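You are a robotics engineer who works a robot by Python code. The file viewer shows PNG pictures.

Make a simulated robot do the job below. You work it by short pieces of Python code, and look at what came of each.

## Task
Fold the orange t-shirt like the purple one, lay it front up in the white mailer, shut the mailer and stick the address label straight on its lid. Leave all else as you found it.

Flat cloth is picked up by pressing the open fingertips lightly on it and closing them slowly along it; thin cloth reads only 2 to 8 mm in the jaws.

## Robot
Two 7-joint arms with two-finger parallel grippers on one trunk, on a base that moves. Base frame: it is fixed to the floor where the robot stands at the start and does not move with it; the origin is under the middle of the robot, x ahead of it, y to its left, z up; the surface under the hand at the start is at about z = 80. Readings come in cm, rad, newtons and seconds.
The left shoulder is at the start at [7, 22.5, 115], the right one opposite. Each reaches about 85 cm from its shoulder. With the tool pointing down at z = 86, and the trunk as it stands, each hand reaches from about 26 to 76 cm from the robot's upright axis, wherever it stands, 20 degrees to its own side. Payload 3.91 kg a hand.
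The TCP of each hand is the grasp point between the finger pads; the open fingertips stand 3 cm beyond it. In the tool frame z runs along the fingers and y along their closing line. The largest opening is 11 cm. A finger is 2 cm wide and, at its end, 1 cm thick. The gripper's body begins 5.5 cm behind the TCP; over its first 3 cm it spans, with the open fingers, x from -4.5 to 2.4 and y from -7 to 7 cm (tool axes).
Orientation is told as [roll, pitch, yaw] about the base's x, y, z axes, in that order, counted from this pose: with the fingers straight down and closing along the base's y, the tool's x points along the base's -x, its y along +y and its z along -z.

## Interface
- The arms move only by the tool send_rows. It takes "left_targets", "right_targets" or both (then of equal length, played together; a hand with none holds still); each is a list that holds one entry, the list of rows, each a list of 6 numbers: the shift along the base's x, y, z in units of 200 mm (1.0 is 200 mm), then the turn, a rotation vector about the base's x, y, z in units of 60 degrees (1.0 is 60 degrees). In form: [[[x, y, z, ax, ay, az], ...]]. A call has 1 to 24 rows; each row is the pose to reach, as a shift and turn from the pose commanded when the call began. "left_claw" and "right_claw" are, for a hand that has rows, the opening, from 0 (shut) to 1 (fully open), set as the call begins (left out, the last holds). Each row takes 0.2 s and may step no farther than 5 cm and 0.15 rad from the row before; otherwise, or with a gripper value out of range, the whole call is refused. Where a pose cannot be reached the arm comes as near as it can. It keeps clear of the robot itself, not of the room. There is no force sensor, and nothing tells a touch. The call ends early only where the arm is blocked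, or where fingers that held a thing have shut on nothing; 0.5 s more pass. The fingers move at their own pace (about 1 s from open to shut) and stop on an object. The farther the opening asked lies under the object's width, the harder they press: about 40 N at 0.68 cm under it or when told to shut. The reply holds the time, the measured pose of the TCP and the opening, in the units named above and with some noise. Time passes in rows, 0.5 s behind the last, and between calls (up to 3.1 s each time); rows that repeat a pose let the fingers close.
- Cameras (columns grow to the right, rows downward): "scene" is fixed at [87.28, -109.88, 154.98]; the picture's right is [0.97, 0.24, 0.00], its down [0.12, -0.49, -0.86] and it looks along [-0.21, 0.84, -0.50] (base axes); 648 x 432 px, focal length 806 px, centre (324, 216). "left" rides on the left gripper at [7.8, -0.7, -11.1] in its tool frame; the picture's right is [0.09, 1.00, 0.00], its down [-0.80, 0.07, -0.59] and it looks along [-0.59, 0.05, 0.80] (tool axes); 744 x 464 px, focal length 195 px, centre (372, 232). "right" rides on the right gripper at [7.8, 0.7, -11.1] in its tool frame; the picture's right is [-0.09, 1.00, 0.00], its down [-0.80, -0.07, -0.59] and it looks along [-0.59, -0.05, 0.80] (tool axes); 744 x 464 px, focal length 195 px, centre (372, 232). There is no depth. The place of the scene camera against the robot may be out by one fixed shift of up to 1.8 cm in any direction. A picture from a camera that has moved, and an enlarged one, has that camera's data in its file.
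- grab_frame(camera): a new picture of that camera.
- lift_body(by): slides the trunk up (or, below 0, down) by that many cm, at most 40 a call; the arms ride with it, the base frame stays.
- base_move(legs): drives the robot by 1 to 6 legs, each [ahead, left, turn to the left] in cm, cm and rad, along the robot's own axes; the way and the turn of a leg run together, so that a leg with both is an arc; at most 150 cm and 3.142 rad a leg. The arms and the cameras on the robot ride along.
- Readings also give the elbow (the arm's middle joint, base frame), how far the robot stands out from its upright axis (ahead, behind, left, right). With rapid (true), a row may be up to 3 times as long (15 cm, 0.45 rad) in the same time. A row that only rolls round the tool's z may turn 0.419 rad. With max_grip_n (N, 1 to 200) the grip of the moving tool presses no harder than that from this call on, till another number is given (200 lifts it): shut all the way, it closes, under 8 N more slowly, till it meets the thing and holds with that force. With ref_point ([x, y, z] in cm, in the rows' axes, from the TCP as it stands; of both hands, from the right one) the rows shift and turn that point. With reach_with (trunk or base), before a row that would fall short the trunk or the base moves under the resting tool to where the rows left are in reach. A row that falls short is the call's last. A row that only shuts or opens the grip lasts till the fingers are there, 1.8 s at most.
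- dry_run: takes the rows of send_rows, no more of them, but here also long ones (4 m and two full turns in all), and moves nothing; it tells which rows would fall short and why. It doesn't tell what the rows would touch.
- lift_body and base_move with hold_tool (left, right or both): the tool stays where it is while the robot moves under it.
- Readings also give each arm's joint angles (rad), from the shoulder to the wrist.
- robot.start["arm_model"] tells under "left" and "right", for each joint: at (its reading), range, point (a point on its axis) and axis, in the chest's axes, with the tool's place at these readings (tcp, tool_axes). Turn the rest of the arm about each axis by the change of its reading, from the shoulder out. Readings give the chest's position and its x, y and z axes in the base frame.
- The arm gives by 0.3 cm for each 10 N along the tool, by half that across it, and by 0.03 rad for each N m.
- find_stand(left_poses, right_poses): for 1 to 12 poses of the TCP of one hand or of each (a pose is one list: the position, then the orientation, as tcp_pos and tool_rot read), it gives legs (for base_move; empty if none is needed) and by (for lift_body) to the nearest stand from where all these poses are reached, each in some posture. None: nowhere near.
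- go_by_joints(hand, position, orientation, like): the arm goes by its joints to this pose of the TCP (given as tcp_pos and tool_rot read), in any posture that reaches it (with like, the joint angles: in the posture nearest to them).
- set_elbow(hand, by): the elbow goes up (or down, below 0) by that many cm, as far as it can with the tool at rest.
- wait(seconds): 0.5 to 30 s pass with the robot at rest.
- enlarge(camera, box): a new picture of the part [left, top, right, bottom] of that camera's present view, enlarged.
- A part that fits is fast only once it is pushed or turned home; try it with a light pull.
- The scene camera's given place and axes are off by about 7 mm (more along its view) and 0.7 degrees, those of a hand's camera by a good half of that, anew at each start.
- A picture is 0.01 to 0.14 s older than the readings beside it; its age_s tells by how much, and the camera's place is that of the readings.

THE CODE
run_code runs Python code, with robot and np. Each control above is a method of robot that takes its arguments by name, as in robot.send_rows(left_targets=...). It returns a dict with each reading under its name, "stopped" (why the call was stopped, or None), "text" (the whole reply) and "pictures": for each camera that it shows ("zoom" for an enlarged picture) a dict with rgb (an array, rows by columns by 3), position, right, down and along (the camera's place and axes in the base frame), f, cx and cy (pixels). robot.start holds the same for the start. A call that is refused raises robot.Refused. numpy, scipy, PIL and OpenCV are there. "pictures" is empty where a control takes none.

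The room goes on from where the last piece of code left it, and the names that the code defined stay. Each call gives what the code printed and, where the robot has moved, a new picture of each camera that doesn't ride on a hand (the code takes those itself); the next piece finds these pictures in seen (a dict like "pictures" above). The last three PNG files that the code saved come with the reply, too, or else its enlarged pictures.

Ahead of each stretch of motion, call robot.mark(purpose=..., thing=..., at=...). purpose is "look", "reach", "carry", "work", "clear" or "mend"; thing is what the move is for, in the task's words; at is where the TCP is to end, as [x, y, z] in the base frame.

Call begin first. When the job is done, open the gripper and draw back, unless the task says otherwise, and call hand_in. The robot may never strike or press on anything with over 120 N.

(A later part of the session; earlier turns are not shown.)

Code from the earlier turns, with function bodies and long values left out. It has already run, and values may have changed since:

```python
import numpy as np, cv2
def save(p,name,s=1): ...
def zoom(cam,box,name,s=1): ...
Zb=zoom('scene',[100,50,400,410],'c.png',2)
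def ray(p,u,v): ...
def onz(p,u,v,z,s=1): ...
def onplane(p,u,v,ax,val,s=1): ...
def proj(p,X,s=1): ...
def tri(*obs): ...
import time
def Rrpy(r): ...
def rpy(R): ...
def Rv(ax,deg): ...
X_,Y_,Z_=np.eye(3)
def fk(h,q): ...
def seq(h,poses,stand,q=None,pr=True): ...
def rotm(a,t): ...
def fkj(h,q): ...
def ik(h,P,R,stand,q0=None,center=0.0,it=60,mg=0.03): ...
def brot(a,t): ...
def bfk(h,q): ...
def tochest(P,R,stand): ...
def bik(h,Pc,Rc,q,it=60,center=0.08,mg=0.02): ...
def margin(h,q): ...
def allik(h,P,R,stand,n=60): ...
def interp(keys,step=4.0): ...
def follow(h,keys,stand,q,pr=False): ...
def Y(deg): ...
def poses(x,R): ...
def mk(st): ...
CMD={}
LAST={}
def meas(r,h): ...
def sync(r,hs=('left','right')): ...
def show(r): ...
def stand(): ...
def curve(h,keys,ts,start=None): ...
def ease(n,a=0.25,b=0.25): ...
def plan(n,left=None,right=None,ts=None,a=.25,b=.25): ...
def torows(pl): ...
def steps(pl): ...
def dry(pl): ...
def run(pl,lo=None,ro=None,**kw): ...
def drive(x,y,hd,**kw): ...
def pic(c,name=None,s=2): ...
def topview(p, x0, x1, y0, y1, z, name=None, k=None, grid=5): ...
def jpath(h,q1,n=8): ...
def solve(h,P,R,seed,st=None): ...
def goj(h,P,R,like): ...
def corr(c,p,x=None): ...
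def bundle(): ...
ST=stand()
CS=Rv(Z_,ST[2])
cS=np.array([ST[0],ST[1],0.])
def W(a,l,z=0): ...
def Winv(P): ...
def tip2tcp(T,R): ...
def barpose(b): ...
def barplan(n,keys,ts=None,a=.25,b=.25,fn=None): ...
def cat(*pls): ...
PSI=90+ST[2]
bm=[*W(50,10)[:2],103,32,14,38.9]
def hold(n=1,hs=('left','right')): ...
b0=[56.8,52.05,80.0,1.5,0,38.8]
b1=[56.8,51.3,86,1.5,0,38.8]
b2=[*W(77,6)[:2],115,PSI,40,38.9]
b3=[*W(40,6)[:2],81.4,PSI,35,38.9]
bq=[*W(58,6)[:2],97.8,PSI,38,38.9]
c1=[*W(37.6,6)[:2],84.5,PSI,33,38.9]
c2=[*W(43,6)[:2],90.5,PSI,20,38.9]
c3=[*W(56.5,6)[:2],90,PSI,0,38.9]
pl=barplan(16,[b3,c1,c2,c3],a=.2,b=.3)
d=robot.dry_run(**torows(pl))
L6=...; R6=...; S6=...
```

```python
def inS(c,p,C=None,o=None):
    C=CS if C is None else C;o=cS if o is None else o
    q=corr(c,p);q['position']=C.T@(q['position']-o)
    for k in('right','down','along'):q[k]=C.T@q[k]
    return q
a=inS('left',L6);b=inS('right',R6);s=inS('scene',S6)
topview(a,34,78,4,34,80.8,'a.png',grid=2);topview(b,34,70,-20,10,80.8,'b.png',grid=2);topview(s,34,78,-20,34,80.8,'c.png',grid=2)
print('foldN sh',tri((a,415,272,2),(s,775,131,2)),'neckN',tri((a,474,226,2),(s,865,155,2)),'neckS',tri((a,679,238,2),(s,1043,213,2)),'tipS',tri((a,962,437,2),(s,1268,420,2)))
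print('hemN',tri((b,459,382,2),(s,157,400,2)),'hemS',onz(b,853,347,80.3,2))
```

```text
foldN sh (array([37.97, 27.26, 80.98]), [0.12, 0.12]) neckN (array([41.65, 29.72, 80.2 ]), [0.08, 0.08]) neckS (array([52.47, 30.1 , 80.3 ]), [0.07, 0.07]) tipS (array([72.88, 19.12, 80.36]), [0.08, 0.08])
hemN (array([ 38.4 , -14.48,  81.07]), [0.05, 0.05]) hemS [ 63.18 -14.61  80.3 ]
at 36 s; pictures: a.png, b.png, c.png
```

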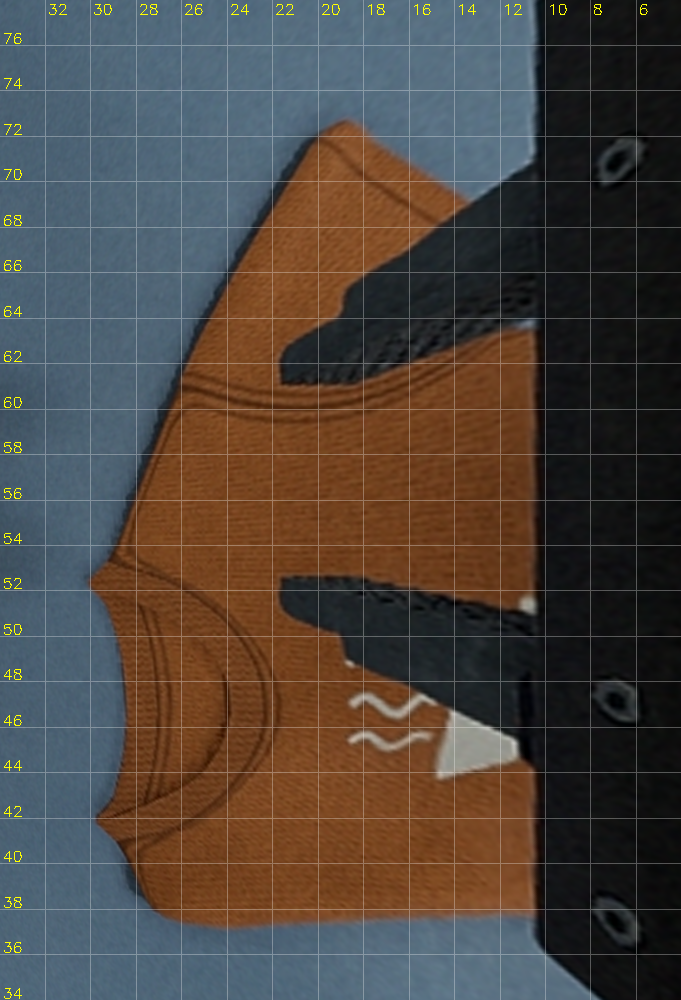

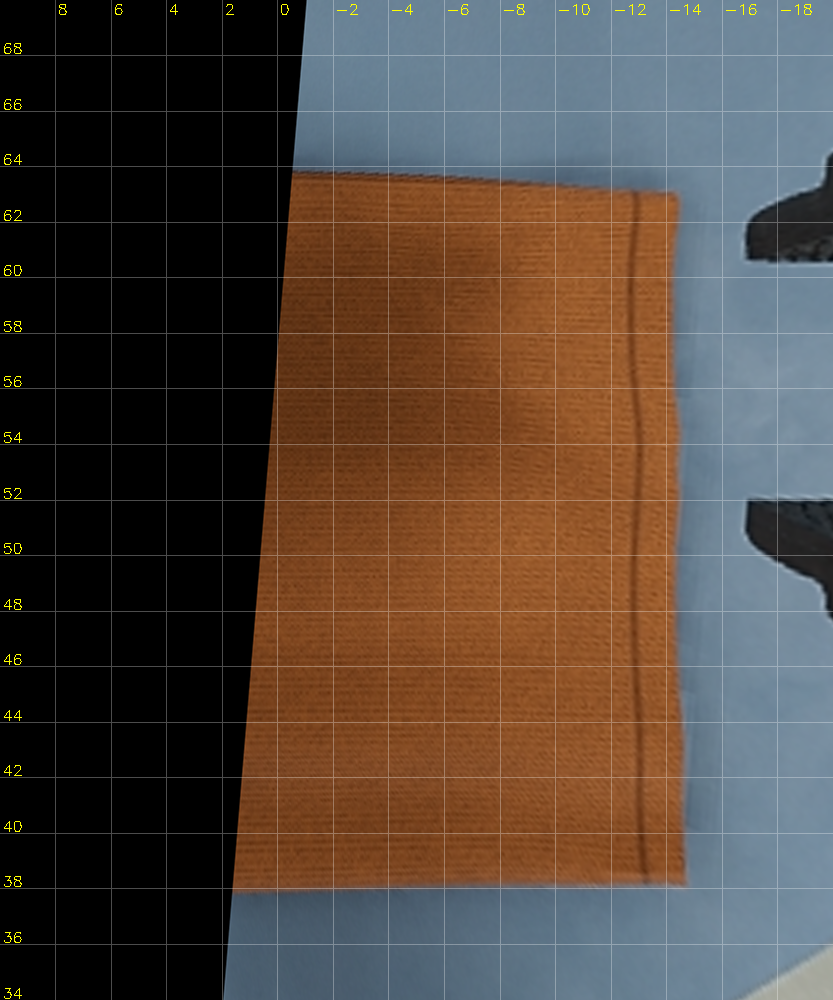

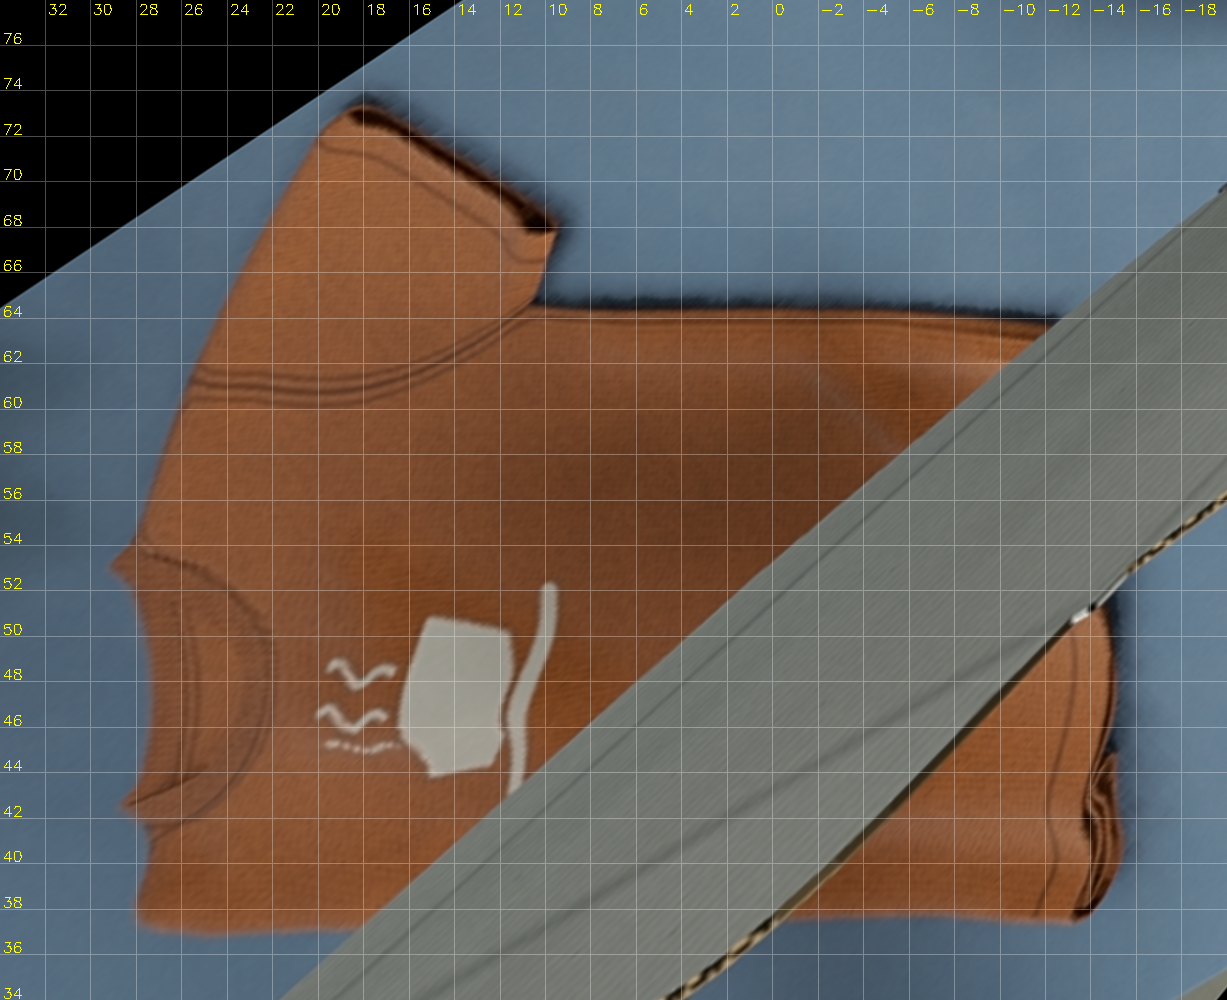

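```python
def B(a,z,lean=0,span=38.7,l=6.25): return [*W(a,l)[:2],z,PSI,lean,span]
test=cat(barplan(2,[c3,B(56.1,80)]),barplan(1,[B(56.1,80),B(53.8,80)]),barplan(4,[B(53.8,80),B(37.5,98.3)]),barplan(4,[B(37.5,98.3),B(54.3,81.4,-28)]),barplan(2,[B(54.3,81.4,-28),B(57,85,-22)]))
d=dry(test)
if 'every row' in d['text']:
    g=barpose(B(56.1,80.0))
    robot.mark(purpose='reach',thing='orange t-shirt, second fold line',at=[float(v) for v in g['left'][0]])
    r=run(plan(8,left=[g['left']],right=[g['right']],a=.25,b=.6))
    L3=zoom('left',[280,130,464,280],'l.png',1.5);R3=zoom('right',[280,130,464,280],'r.png',1.5)
```

```text
step left 7.68 0.149
 step right 7.68 0.149
left hand would fall short: row 11, 12, 13 (row 11: joint 3, 5 at its end (1 is at the shoulder); short by 2.0 cm and 0.035 rad; the last pose is in reach with the trunk moved by 5.0 cm; with reach_with the robot looks for a place from which the rows are in reach)
right hand would fall short: row 11, 12, 13 (row 11: joint 3, 5 at its end (1 is at the shoulder); short by 2.1 cm and 0.035 rad; another posture of the arm reaches the last pose; with reach_with the robot looks for a place from which the rows are in reach)
at 36 s; pictures: scene
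```

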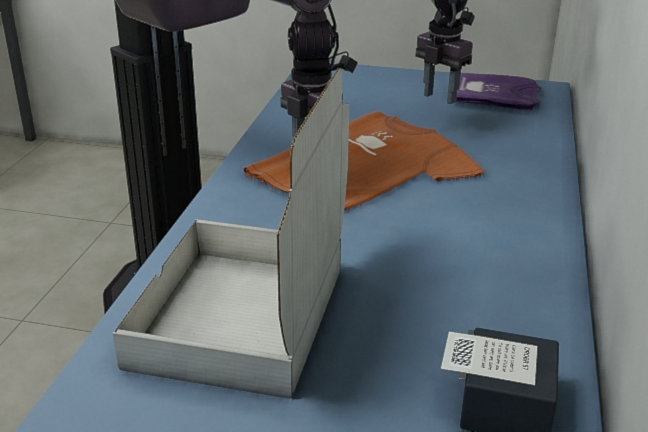

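```python
for ln in (-24,-21,-18,-14):
    test=cat(barplan(2,[c3,B(56.1,80)]),barplan(1,[B(56.1,80),B(53.8,80)]),barplan(4,[B(53.8,80),B(37.5,98.3)]),barplan(5,[B(37.5,98.3),B(54.3,81.3,ln)]),barplan(2,[B(54.3,81.3,ln),B(57.5,85,ln*.4)]))
    print(ln,robot.dry_run(**torows(test))['text'])
```

```text
-24 right hand would fall short: row 12 (row 12: joint 3 at its end (1 is at the shoulder); short by 0.5 cm and 0.0 rad; another posture of the arm reaches the last pose; with reach_with the robot looks for a place from which the rows are in reach)
-21 every row is in reach
-18 every row is in reach
-14 every row is in reach
at 36 s; pictures: scene
```

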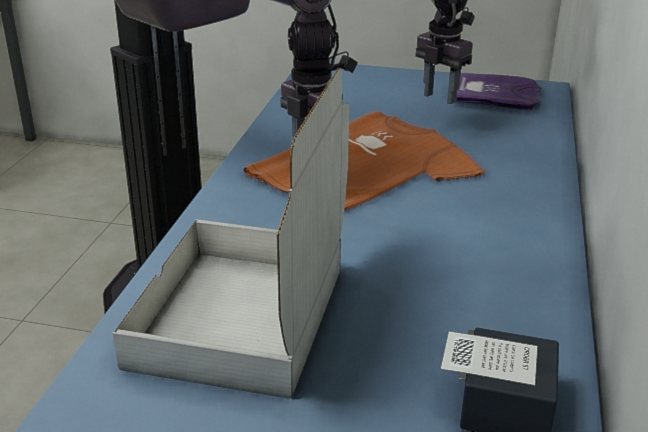

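```python
g=barpose(B(56.1,80.0))
robot.mark(purpose='reach',thing='orange t-shirt, second fold line',at=[float(v) for v in g['left'][0]])
r=run(plan(8,left=[g['left']],right=[g['right']],a=.25,b=.6))
L3=zoom('left',[280,130,464,280],'l0.png',1.5);R3=zoom('right',[280,130,464,280],'r0.png',1.5)
dz=[meas(r,h)[0][2]-CMD[h][0][2] for h in('left','right')];print(dz)
if min(dz)>0.1 and max(dz)<0.6:
    robot.mark(purpose='work',thing='orange t-shirt, pinch the second fold line',at=[float(v) for v in barpose(B(53.9,80))['left'][0]])
    r=run(barplan(6,[B(56.1,80),B(53.9,80)],a=.1,b=.2),lo=0,ro=0,max_grip_n=25)
    L7=pic('left','l.png');R7=pic('right','r.png');S7=zoom('scene',[210,90,490,263],'s.png',2)
```

```text
t 38.0 stopped: None base [11.1, 59.25, -0.52] chest 120.77
  left [72.45 53.57 83.21] [   0.17   -0.11 -119.58] open 4.97 dP [-0.05 -0.02  0.21] dR [-0.18 -0.09  0.22] q [ 1.66  0.62 -2.12  1.32 -1.09  0.19  0.73]
  right [53.3  19.95 83.33] [   0.23    0.   -119.92] open 5.04 dP [ 0.02 -0.06  0.33] dR [-0.11 -0.2  -0.13] q [ 1.63  0.33 -2.06  1.26 -1.13  0.18 -2.18]
[np.float64(0.20999999999999375), np.float64(0.3299999999999983)]
t 39.9 stopped: None base [11.09, 59.26, -0.52] chest 120.73
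  left [70.58 54.62 83.21] [   0.17   -0.11 -119.69] open 0.42 dP [-0.02 -0.06  0.21] dR [-0.18 -0.09  0.1 ] q [ 1.67  0.68 -2.12  1.42 -1.1   0.14  0.76]
  right [51.45 21.15 83.33] [   0.      0.   -119.98] open 0.32 dP [0.08 0.05 0.33] dR [ 0.    0.   -0.18] q [ 1.63  0.38 -2.05  1.37 -1.13  0.14 -2.13]
at 40 s; pictures: scene, l.png, r.png, s.png
```

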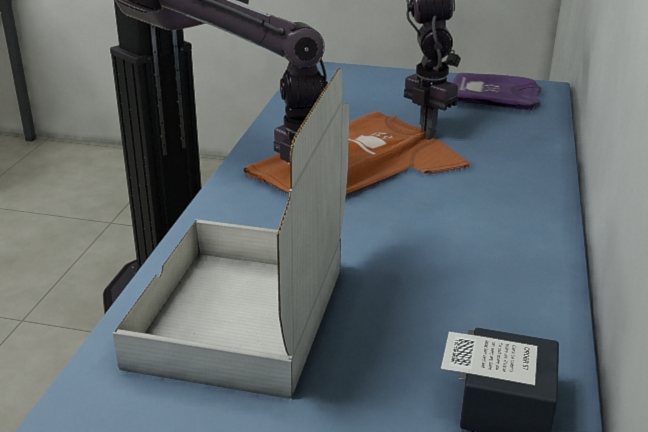

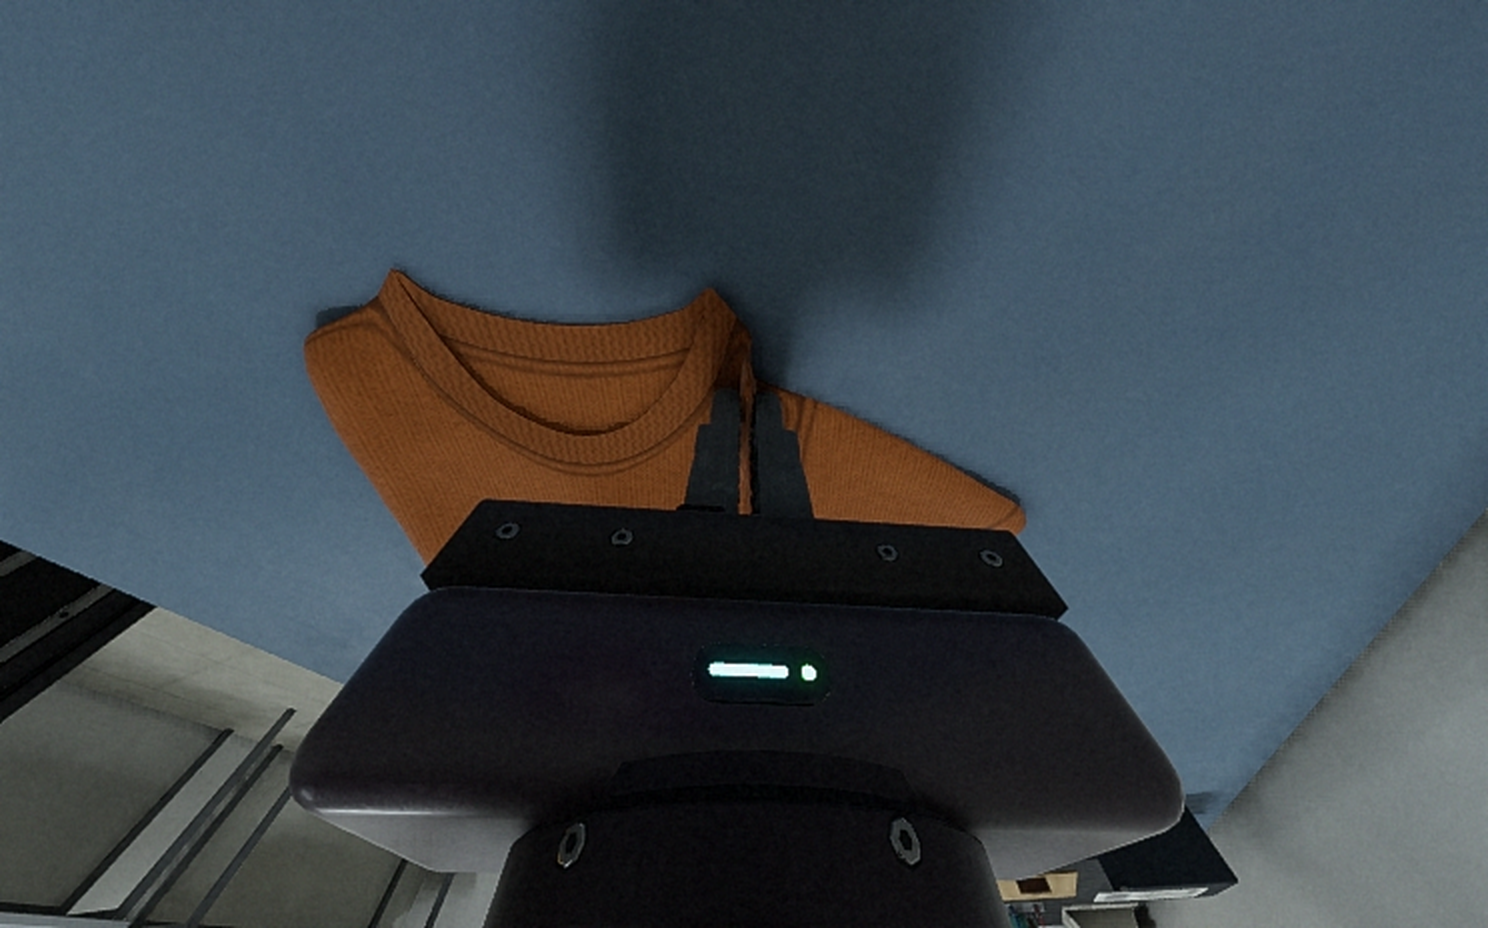

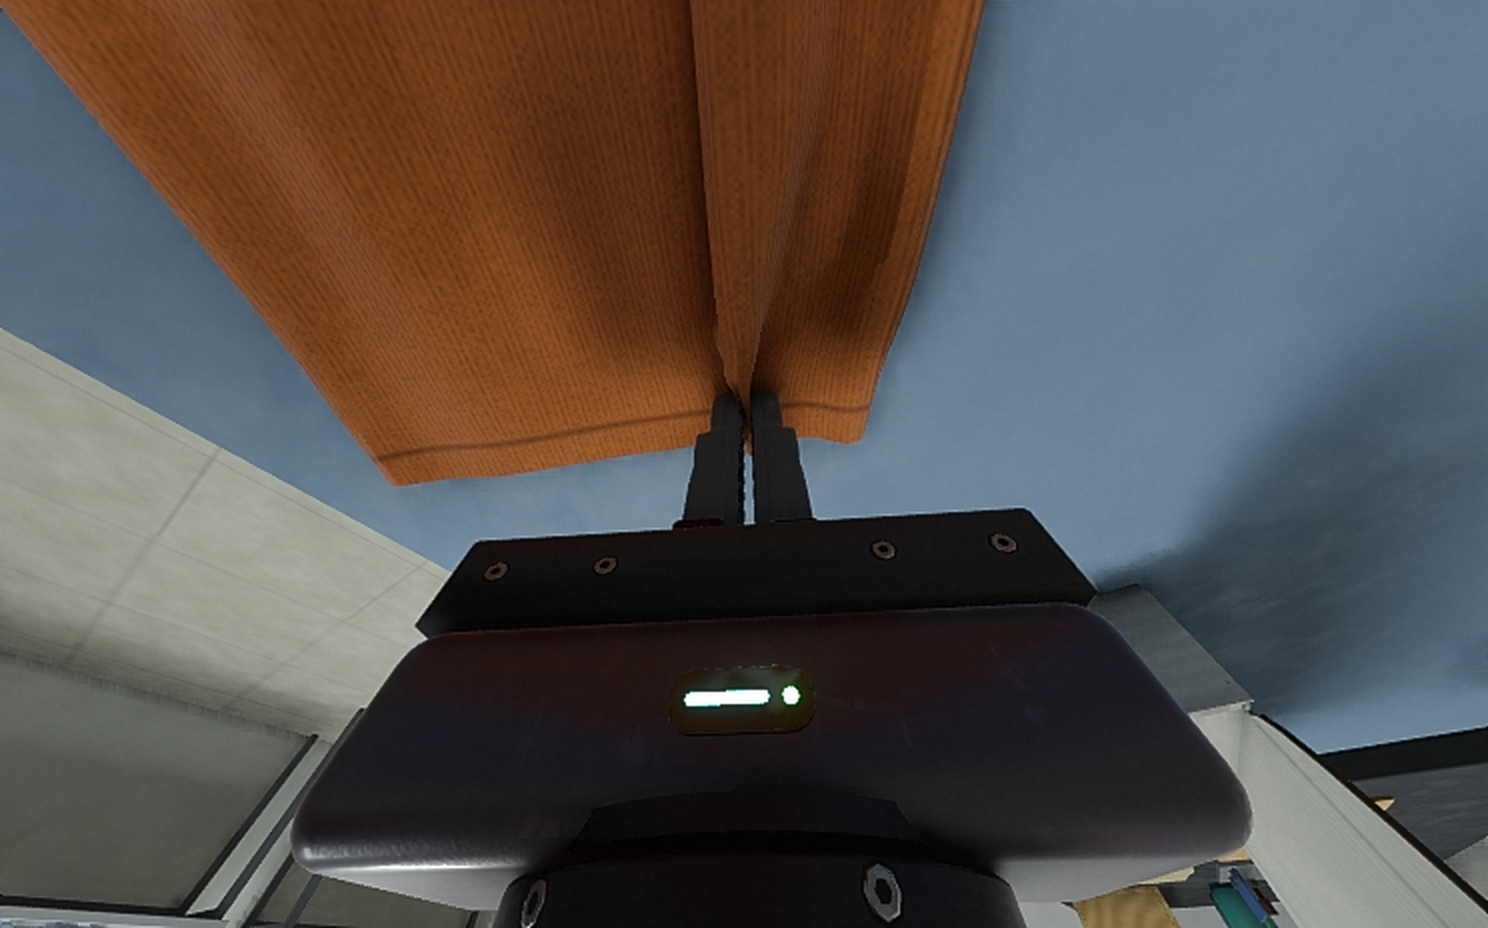

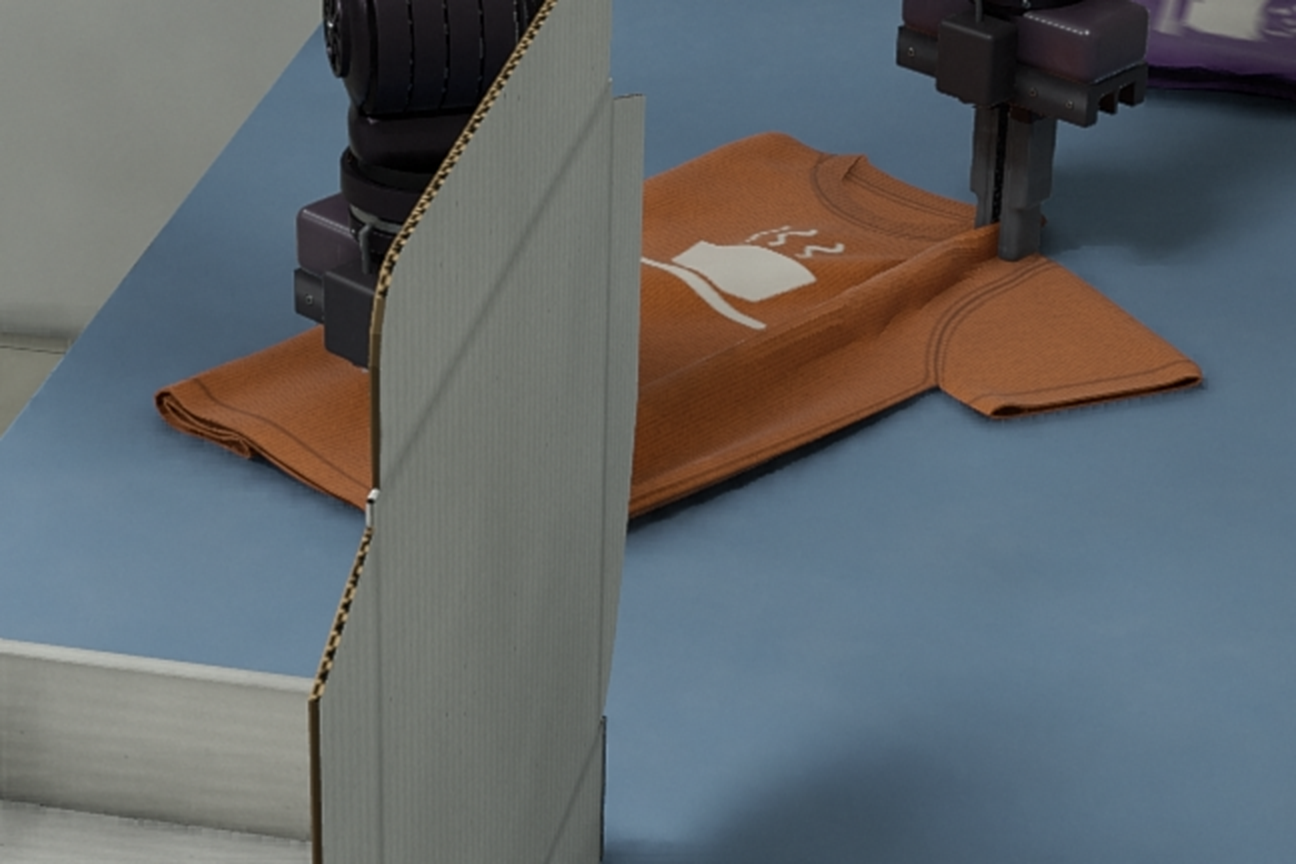

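```python
up=[B(53.9,80),B(52.6,84),B(48,91),B(42.5,95.8),B(38.5,97.5)]
pl=barplan(18,up,a=.2,b=.3);steps(pl)
robot.mark(purpose='work',thing='orange t-shirt, second side fold',at=[float(v) for v in pl['left'][-1][0]])
r=run(pl)
L8=pic('left','l.png');R8=pic('right','r.png');S8=zoom('scene',[210,30,470,203],'s.png',2)
```

```text
step left 1.68 0.0
 step right 1.68 0.0
t 44.1 stopped: None base [11.1, 59.25, -0.52] chest 120.56
  left [ 57.18  62.31 100.5 ] [   0.17   -0.11 -119.69] open 0.38 dP [-0.05 -0.03  0.  ] dR [-0.18 -0.09  0.1 ] q [ 2.33  1.06 -2.2   2.22 -1.4   0.3   1.07]
  right [ 38.03  28.74 100.49] [   0.      0.11 -119.98] open 0.35 dP [ 0.03 -0.01 -0.01] dR [ 0.1  -0.06 -0.18] q [ 2.21  0.64 -2.05  2.19 -1.22  0.37 -1.64]
at 44 s; pictures: scene, l.png, r.png, s.png
```

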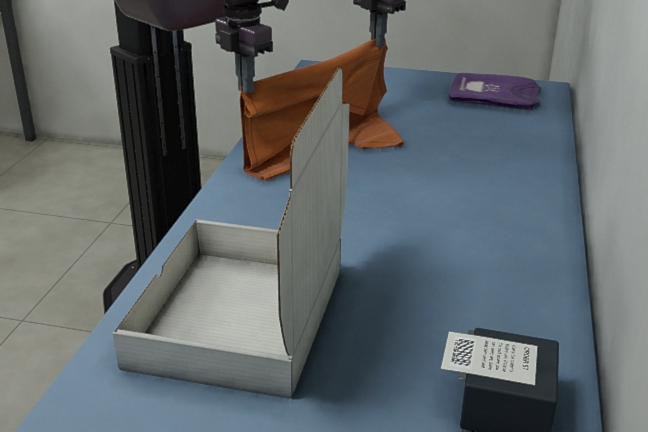

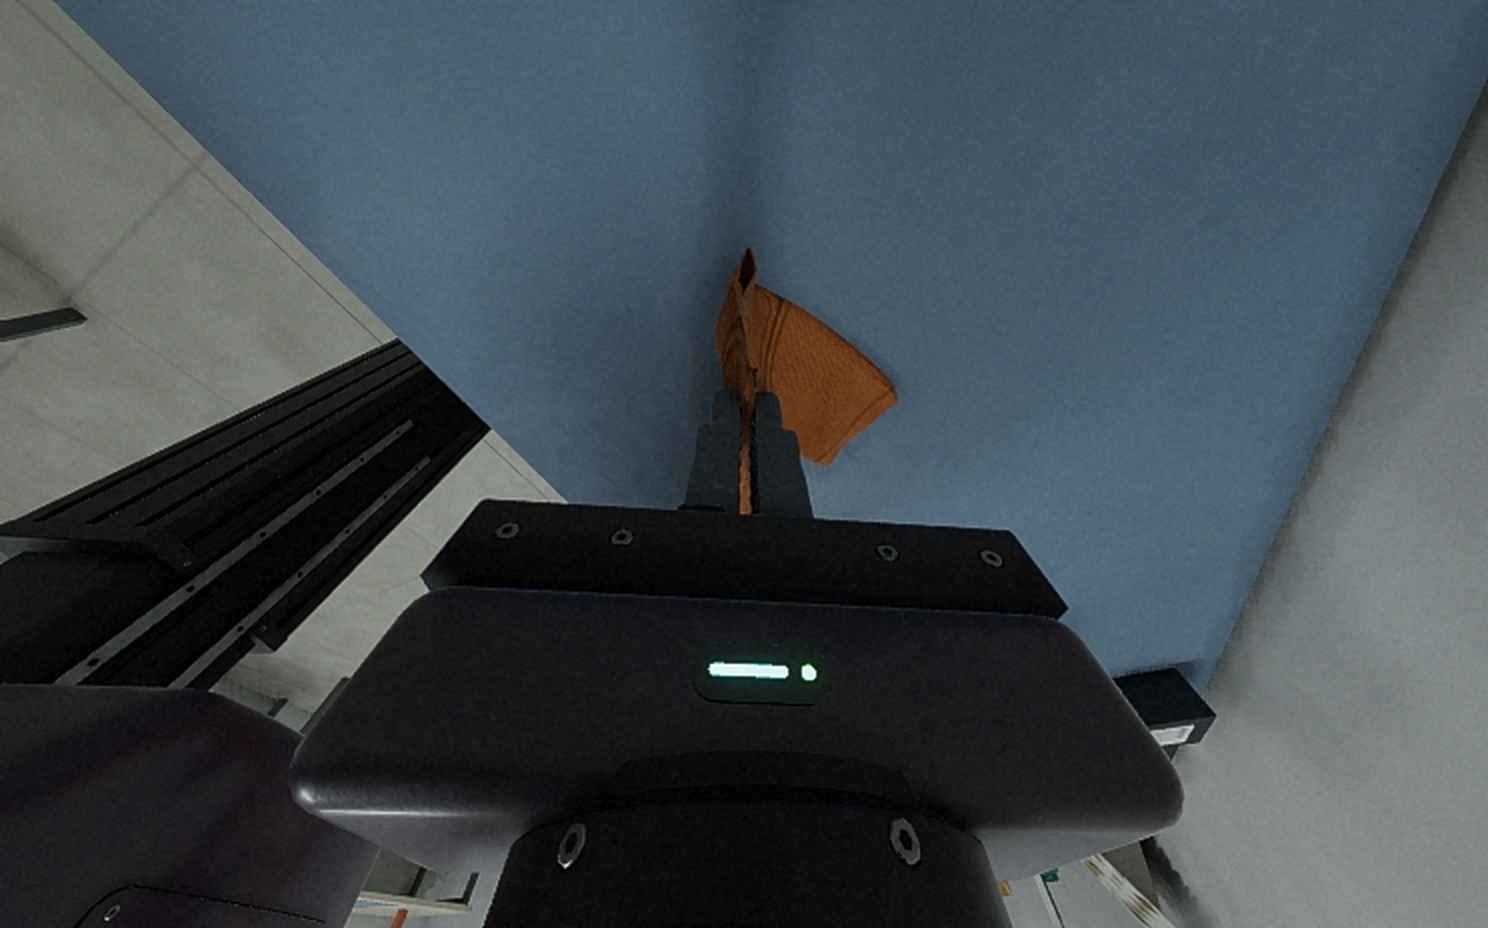

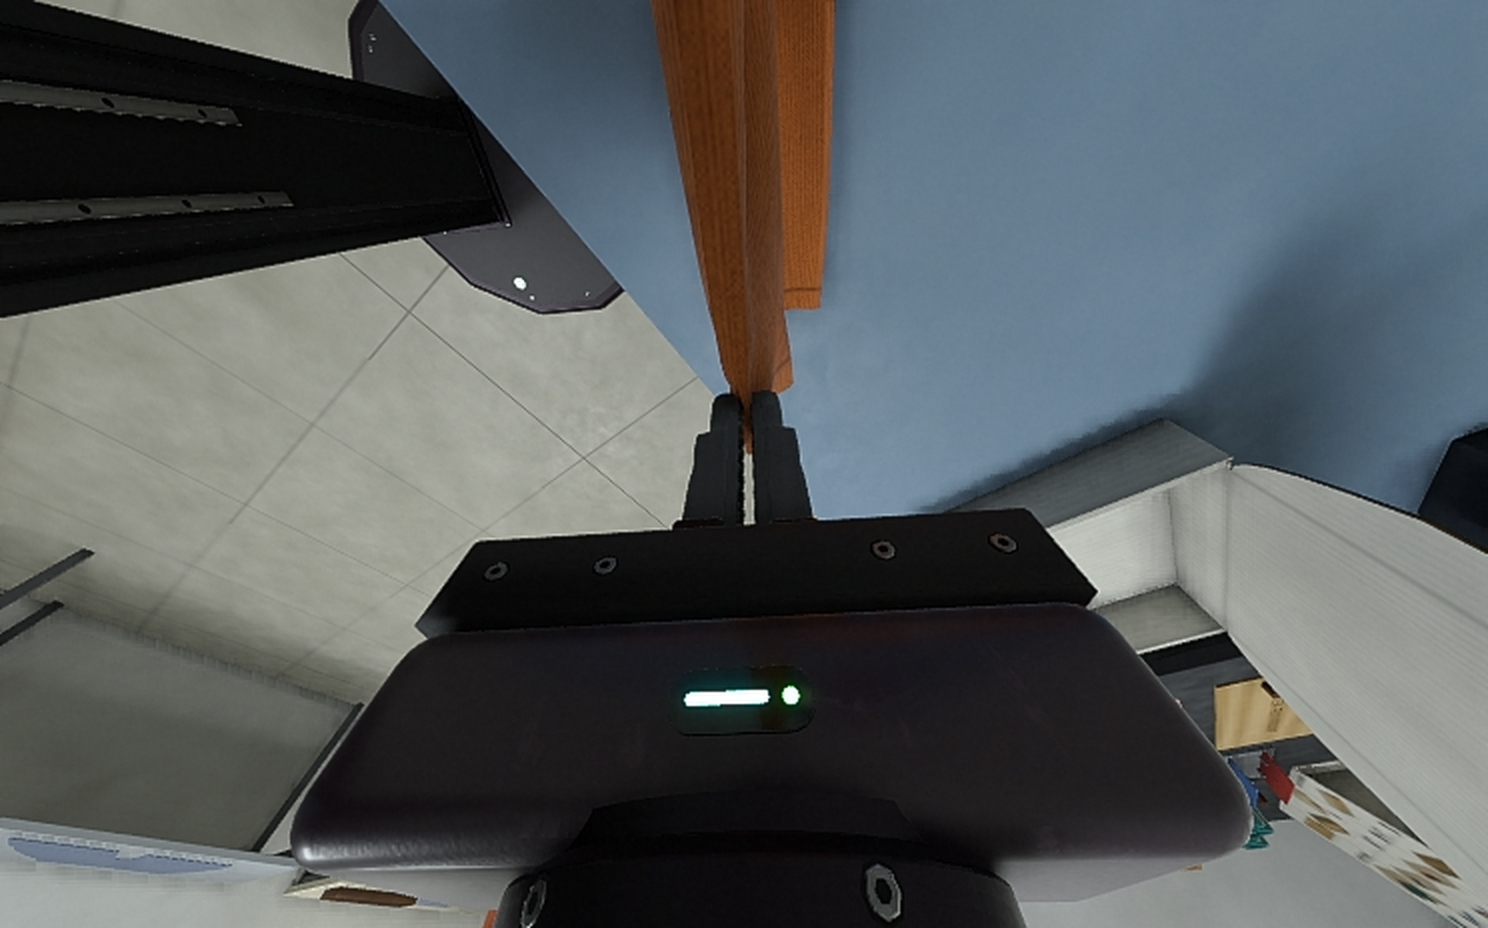

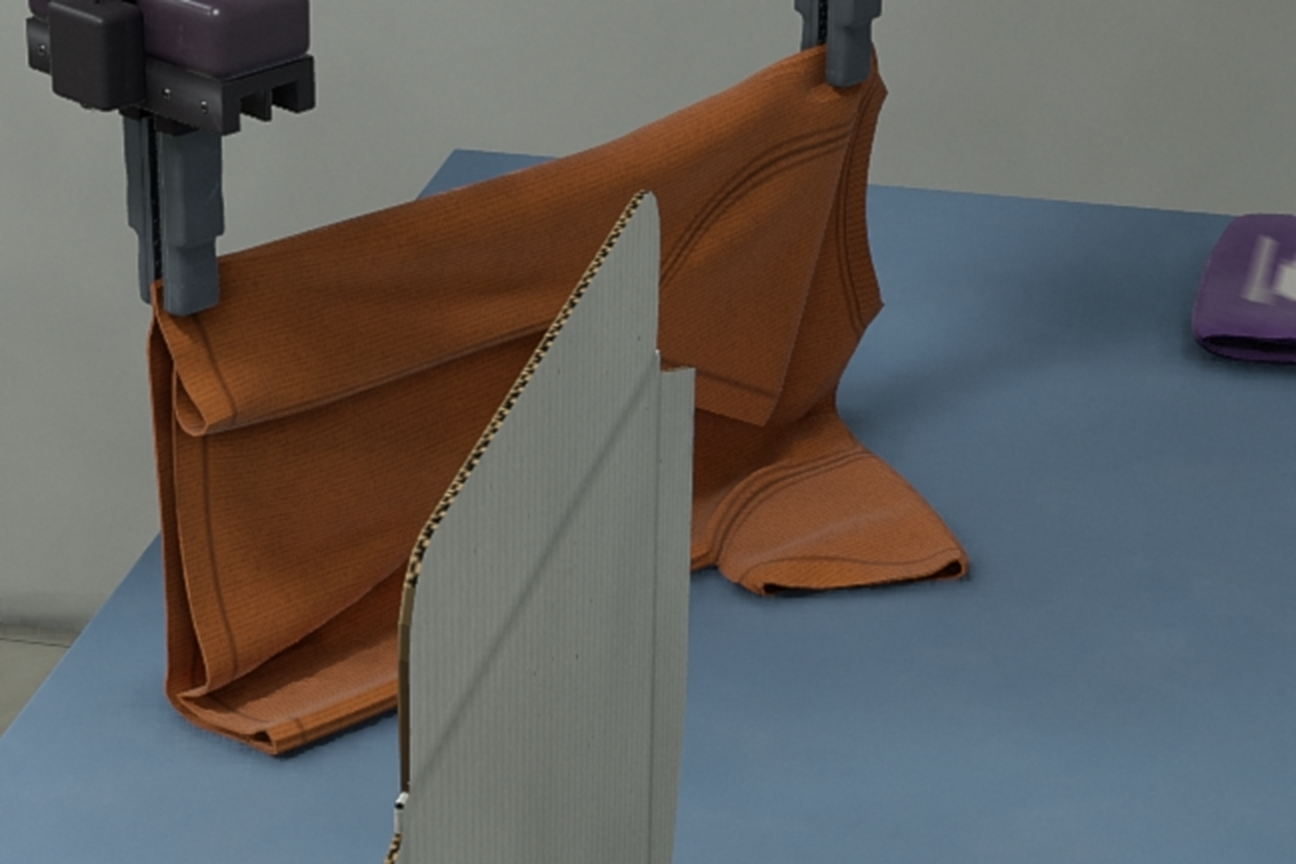

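```python
dn=[B(38.5,97.5),B(41.8,95.2,-3),B(48,88.3,-11),B(54.4,81.3,-20)]
pl=barplan(20,dn,a=.2,b=.3);steps(pl)
robot.mark(purpose='work',thing='orange t-shirt, second side fold',at=[float(v) for v in pl['left'][-1][0]])
d=robot.dry_run(**torows(pl));print(d['text'])
if 'every row' in d['text']:
    r=run(pl)
    L9=pic('left','l.png');R9=pic('right','r.png');S9=zoom('scene',[210,70,470,243],'s.png',2)
```

```text
step left 1.45 0.023
 step right 1.45 0.023
every row is in reach
t 49.6 stopped: None base [11.1, 59.25, -0.52] chest 120.52
  left [71.89 53.95 84.14] [ -20.     -0.29 -119.81] open 0.38 dP [-0.03  0.02  0.02] dR [-0.25  0.14 -0.01] q [ 1.67  0.26 -2.45  0.88 -1.25  0.8   0.55]
  right [52.69 20.32 84.17] [ -19.88   -0.29 -119.81] open 0.35 dP [-0.   -0.02  0.05] dR [-0.31  0.04 -0.01] q [ 1.66  0.01 -2.43  0.84 -1.2   0.87 -2.33]
at 50 s; pictures: scene, l.png, r.png, s.png
```

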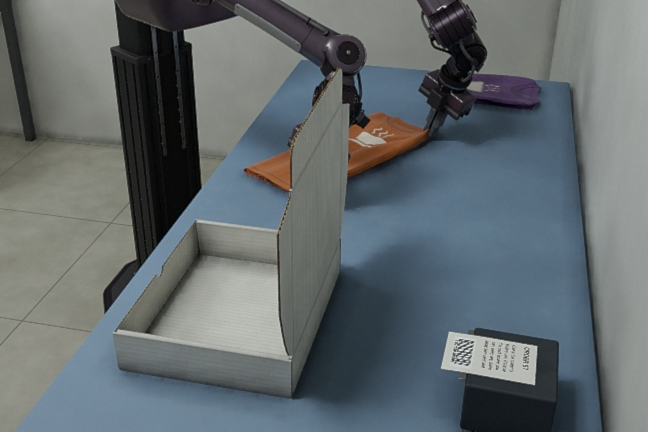

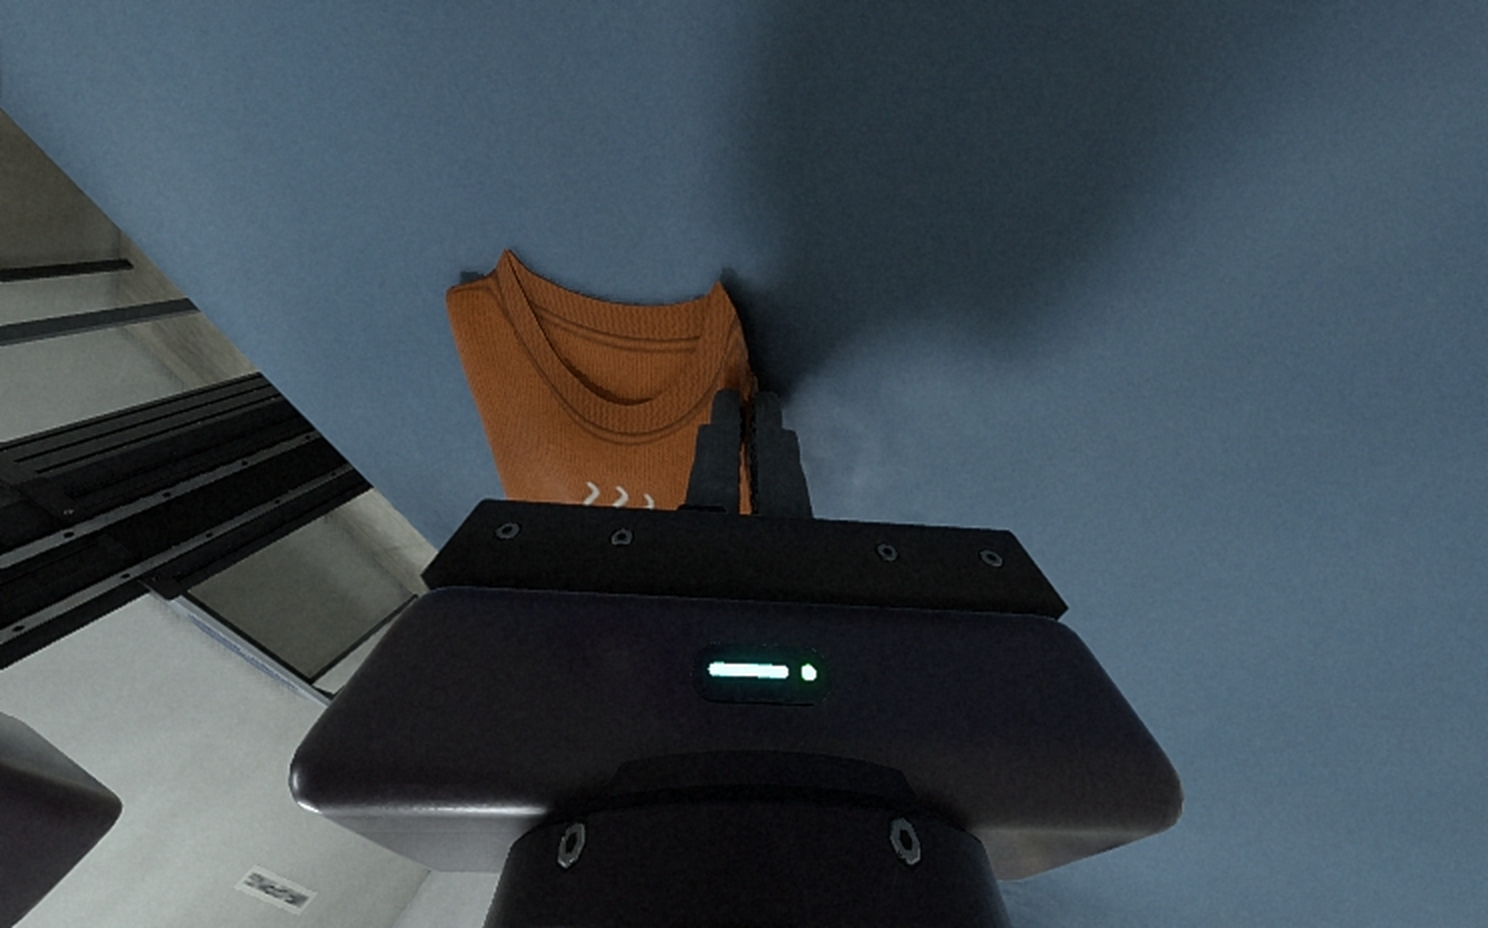

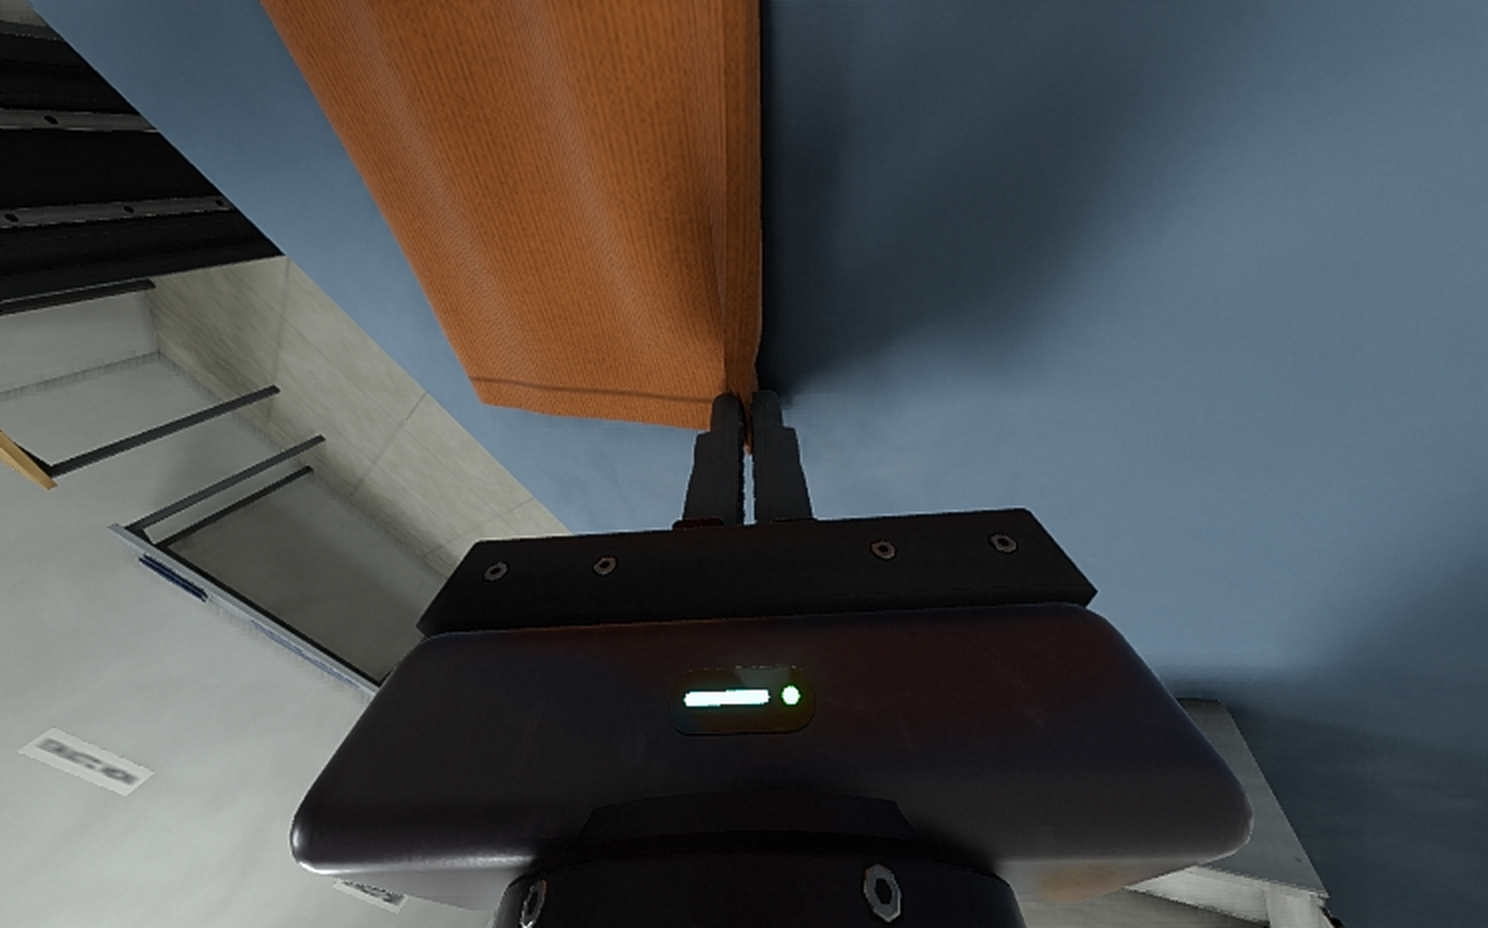

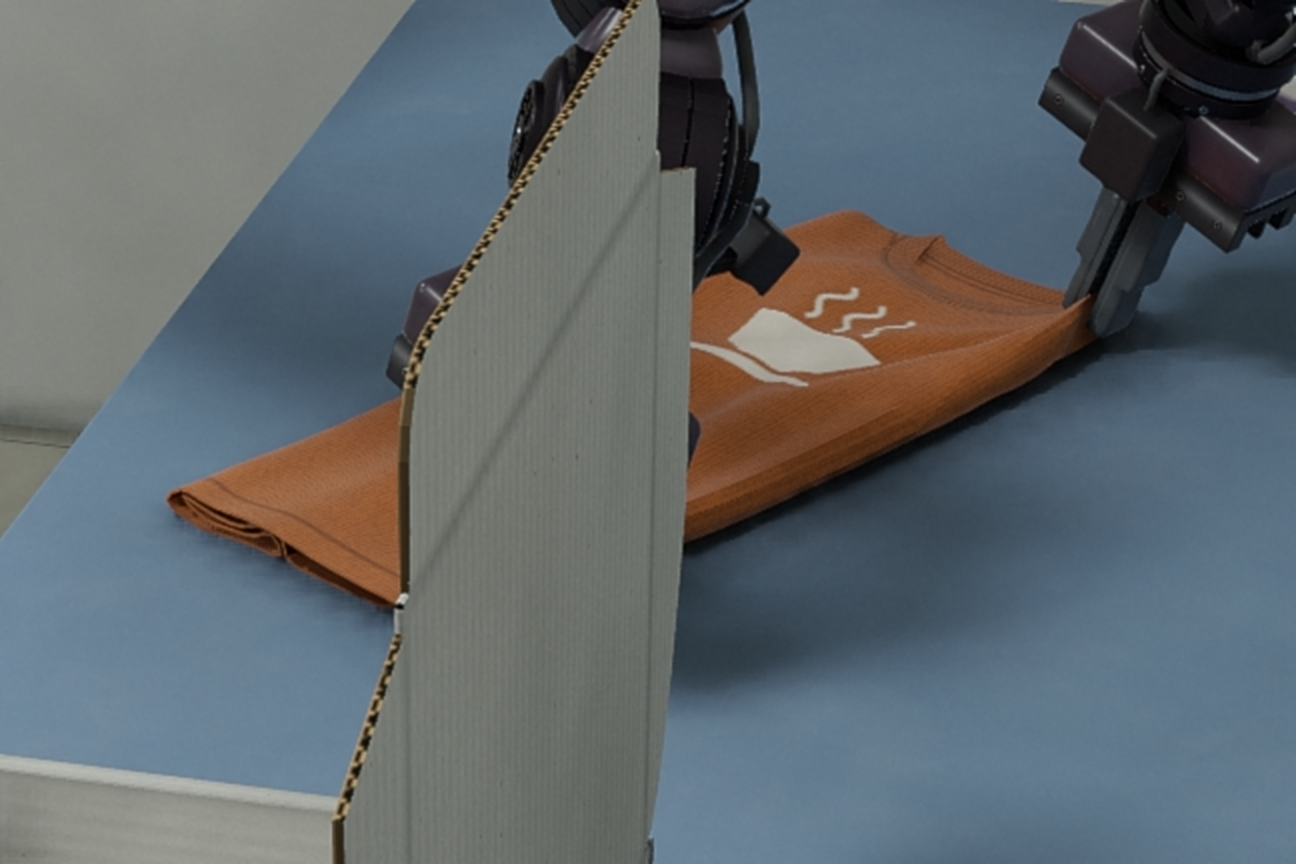

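```python
cb=corr('scene',Zb);T0=np.array([42.16,-35.23,102.95])
for n,(u,v,y) in dict(cam1=(22,200,-36),cam2=(50,231,-36),cam3=(72,166,-33.5),motor_out=(329,335,-36),motor_top=(325,280,-36),wristL=(140,235,-35.2),wristR=(290,225,-35.2),hingeL=(103,95,-35.2),hingeR=(298,95,-35.2),purpleL=(122,320,-42)).items():
    print(n,onplane(cb,u,v,1,y,2)-T0)
def pair(c,z,psi,side,lr,ll,span=15.6):
    C=Rv(Z_,psi);c=np.array([c[0],c[1],z])
    return {'right':tip2tcp(c+C[:,0]*span/2,C@Rv(X_,side)@Rv(Y_,-lr)@Y(180)),'left':tip2tcp(c-C[:,0]*span/2,C@Rv(X_,side)@Rv(Y_,-ll)@Y(0))}
def pairv(b): return pair(b[:2],*b[2:])
ql=LAST['r']['left_joint angles'];qr=LAST['r']['right_joint angles']
pk=[pair(W(47.1,7),z,ST[2],0,lr,ll) for z,lr,ll in((88,10,10),(80,10,10),(95,18,15),(110,27,22))]
a=follow('left',[CMD['left']]+[p['left'] for p in pk],stand(),ql,True);b=follow('right',[CMD['right']]+[p['right'] for p in pk],stand(),qr,True)
dr=[pair((51.3,y),z,1,s,27,ll) for y,z,s,ll in((-5.5,110,0,22),(-6.3,101.5,0,22),(-16,91.5,6,21),(-26.3,81.8,12,20),(-27,90,5,20))]
for hd in (1,15,30):
  for cx in (4,10):
    for cy in (-15,-21,-27,-33,-39,-45):
        st=(cx,cy,hd,123);print(st,follow('left',[p['left'] for p in dr],st,a[2])[:2],follow('right',[p['right'] for p in dr],st,b[2])[:2])
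```

```text
cam1 [-9.61 -0.77 13.11]
cam2 [-8.42 -0.77 11.65]
cam3 [-8.35  1.73 13.95]
motor_out [ 5.47 -0.77  8.02]
motor_top [ 5.6  -0.77 10.91]
wristL [-4.17  0.03 11.61]
wristR [ 3.73  0.03 13.1 ]
hingeL [-4.85  0.03 18.55]
hingeR [ 4.93  0.03 19.57]
purpleL [-1.26 -6.77 10.94]
left [71.9 53.9 84.1] [0.] [ 1.62  0.21 -2.44  0.76 -1.31  0.82  0.49] [ 57.  65. 120.]
left [48.2 46.1 91. ] [1.95] [ 1.49  0.58 -1.62  2.06 -1.45 -0.24  2.98] [ 58.  75. 118.]
left [48.2 46.1 83. ] [0.04] [ 1.25  0.51 -1.62  1.94 -1.45 -0.51  2.98] [ 57.  74. 112.]
left [48.  46.2 97.9] [3.59] [ 1.7   0.64 -1.6   2.17 -1.45 -0.09  2.98] [ 58.  77. 124.]
left [ 47.7  46.4 112.8] [4.42] [ 2.29  0.6  -1.66  2.15 -1.45  0.38  2.98] [ 53.  79. 138.]
right [52.7 20.3 84.1] [0.] [ 1.63 -0.02 -2.48  0.77 -1.19  0.93 -2.36] [ 33.  23. 121.]
right [61.8 38.3 91. ] [0.] [ 1.71 -0.1  -1.93  1.13 -1.23  0.12 -0.31] [ 34.  26. 124.]
right [61.8 38.3 83. ] [0.] [ 1.56 -0.15 -2.03  1.03 -1.11  0.06 -0.33] [ 35.  27. 119.]
right [61.4 38.5 97.9] [0.] [ 1.9  -0.05 -1.93  1.35 -1.22  0.09 -0.16] [ 32.  25. 130.]
right [ 61.   38.7 112.7] [0.] [ 2.28 -0.04 -1.93  1.45 -1.23  0.28 -0.08] [ 28.  28. 140.]
(4, -15, 1, 123) (5.75, 0.02) (0.0, 0.29)
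(4, -21, 1, 123) (5.56, 0.02) (0.0, 0.09)
(4, -27, 1, 123) (5.07, 0.02) (1.61, 0.02)
(4, -33, 1, 123) (4.02, 0.02) (6.57, 0.02)
(4, -39, 1, 123) (2.49, 0.02) (18.37, 0.02)
(4, -45, 1, 123) (6.78, 0.02) (25.31, 0.02)
(10, -15, 1, 123) (8.23, 0.02) (0.0, 0.29)
(10, -21, 1, 123) (8.12, 0.02) (0.0, 0.11)
(10, -27, 1, 123) (7.73, 0.02) (0.95, 0.02)
(10, -33, 1, 123) (6.14, 0.02) (4.58, 0.02)
(10, -39, 1, 123) (5.93, 0.02) (8.7, 0.02)
(10, -45, 1, 123) (10.15, 0.02) (23.35, 0.02)
(4, -15, 15, 123) (3.98, 0.02) (0.0, 0.3)
(4, -21, 15, 123) (2.87, 0.02) (0.0, 0.31)
(4, -27, 15, 123) (2.66, 0.02) (0.0, 0.19)
(4, -33, 15, 123) (1.9, 0.02) (0.2, 0.02)
(4, -39, 15, 123) (0.66, 0.02) (3.59, 0.02)
(4, -45, 15, 123) (0.0, 0.07) (7.67, 0.02)
(10, -15, 15, 123) (5.98, 0.02) (0.0, 0.24)
(10, -21, 15, 123) (5.72, 0.02) (0.0, 0.24)
(10, -27, 15, 123) (5.31, 0.02) (0.0, 0.18)
(10, -33, 15, 123) (4.33, 0.02) (0.0, 0.02)
(10, -39, 15, 123) (2.86, 0.02) (3.17, 0.02)
(10, -45, 15, 123) (0.98, 0.02) (11.47, 0.02)
(4, -15, 30, 123) (4.13, 0.02) (0.0, 0.24)
(4, -21, 30, 123) (2.67, 0.02) (0.0, 0.26)
(4, -27, 30, 123) (1.3, 0.02) (0.0, 0.28)
(4, -33, 30, 123) (0.0, 0.06) (0.0, 0.26)
(4, -39, 30, 123) (0.0, 0.14) (0.0, 0.12)
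(4, -45, 30, 123) (0.0, 0.25) (2.04, 0.02)
(10, -15, 30, 123) (7.72, 0.02) (0.0, 0.07)
(10, -21, 30, 123) (4.35, 0.02) (0.0, 0.12)
(10, -27, 30, 123) (2.54, 0.02) (0.0, 0.21)
(10, -33, 30, 123) (1.73, 0.02) (0.0, 0.23)
(10, -39, 30, 123) (0.46, 0.02) (0.0, 0.11)
(10, -45, 30, 123) (0.0, 0.09) (1.59, 0.02)
at 50 s; pictures: none, as the robot has not moved
```

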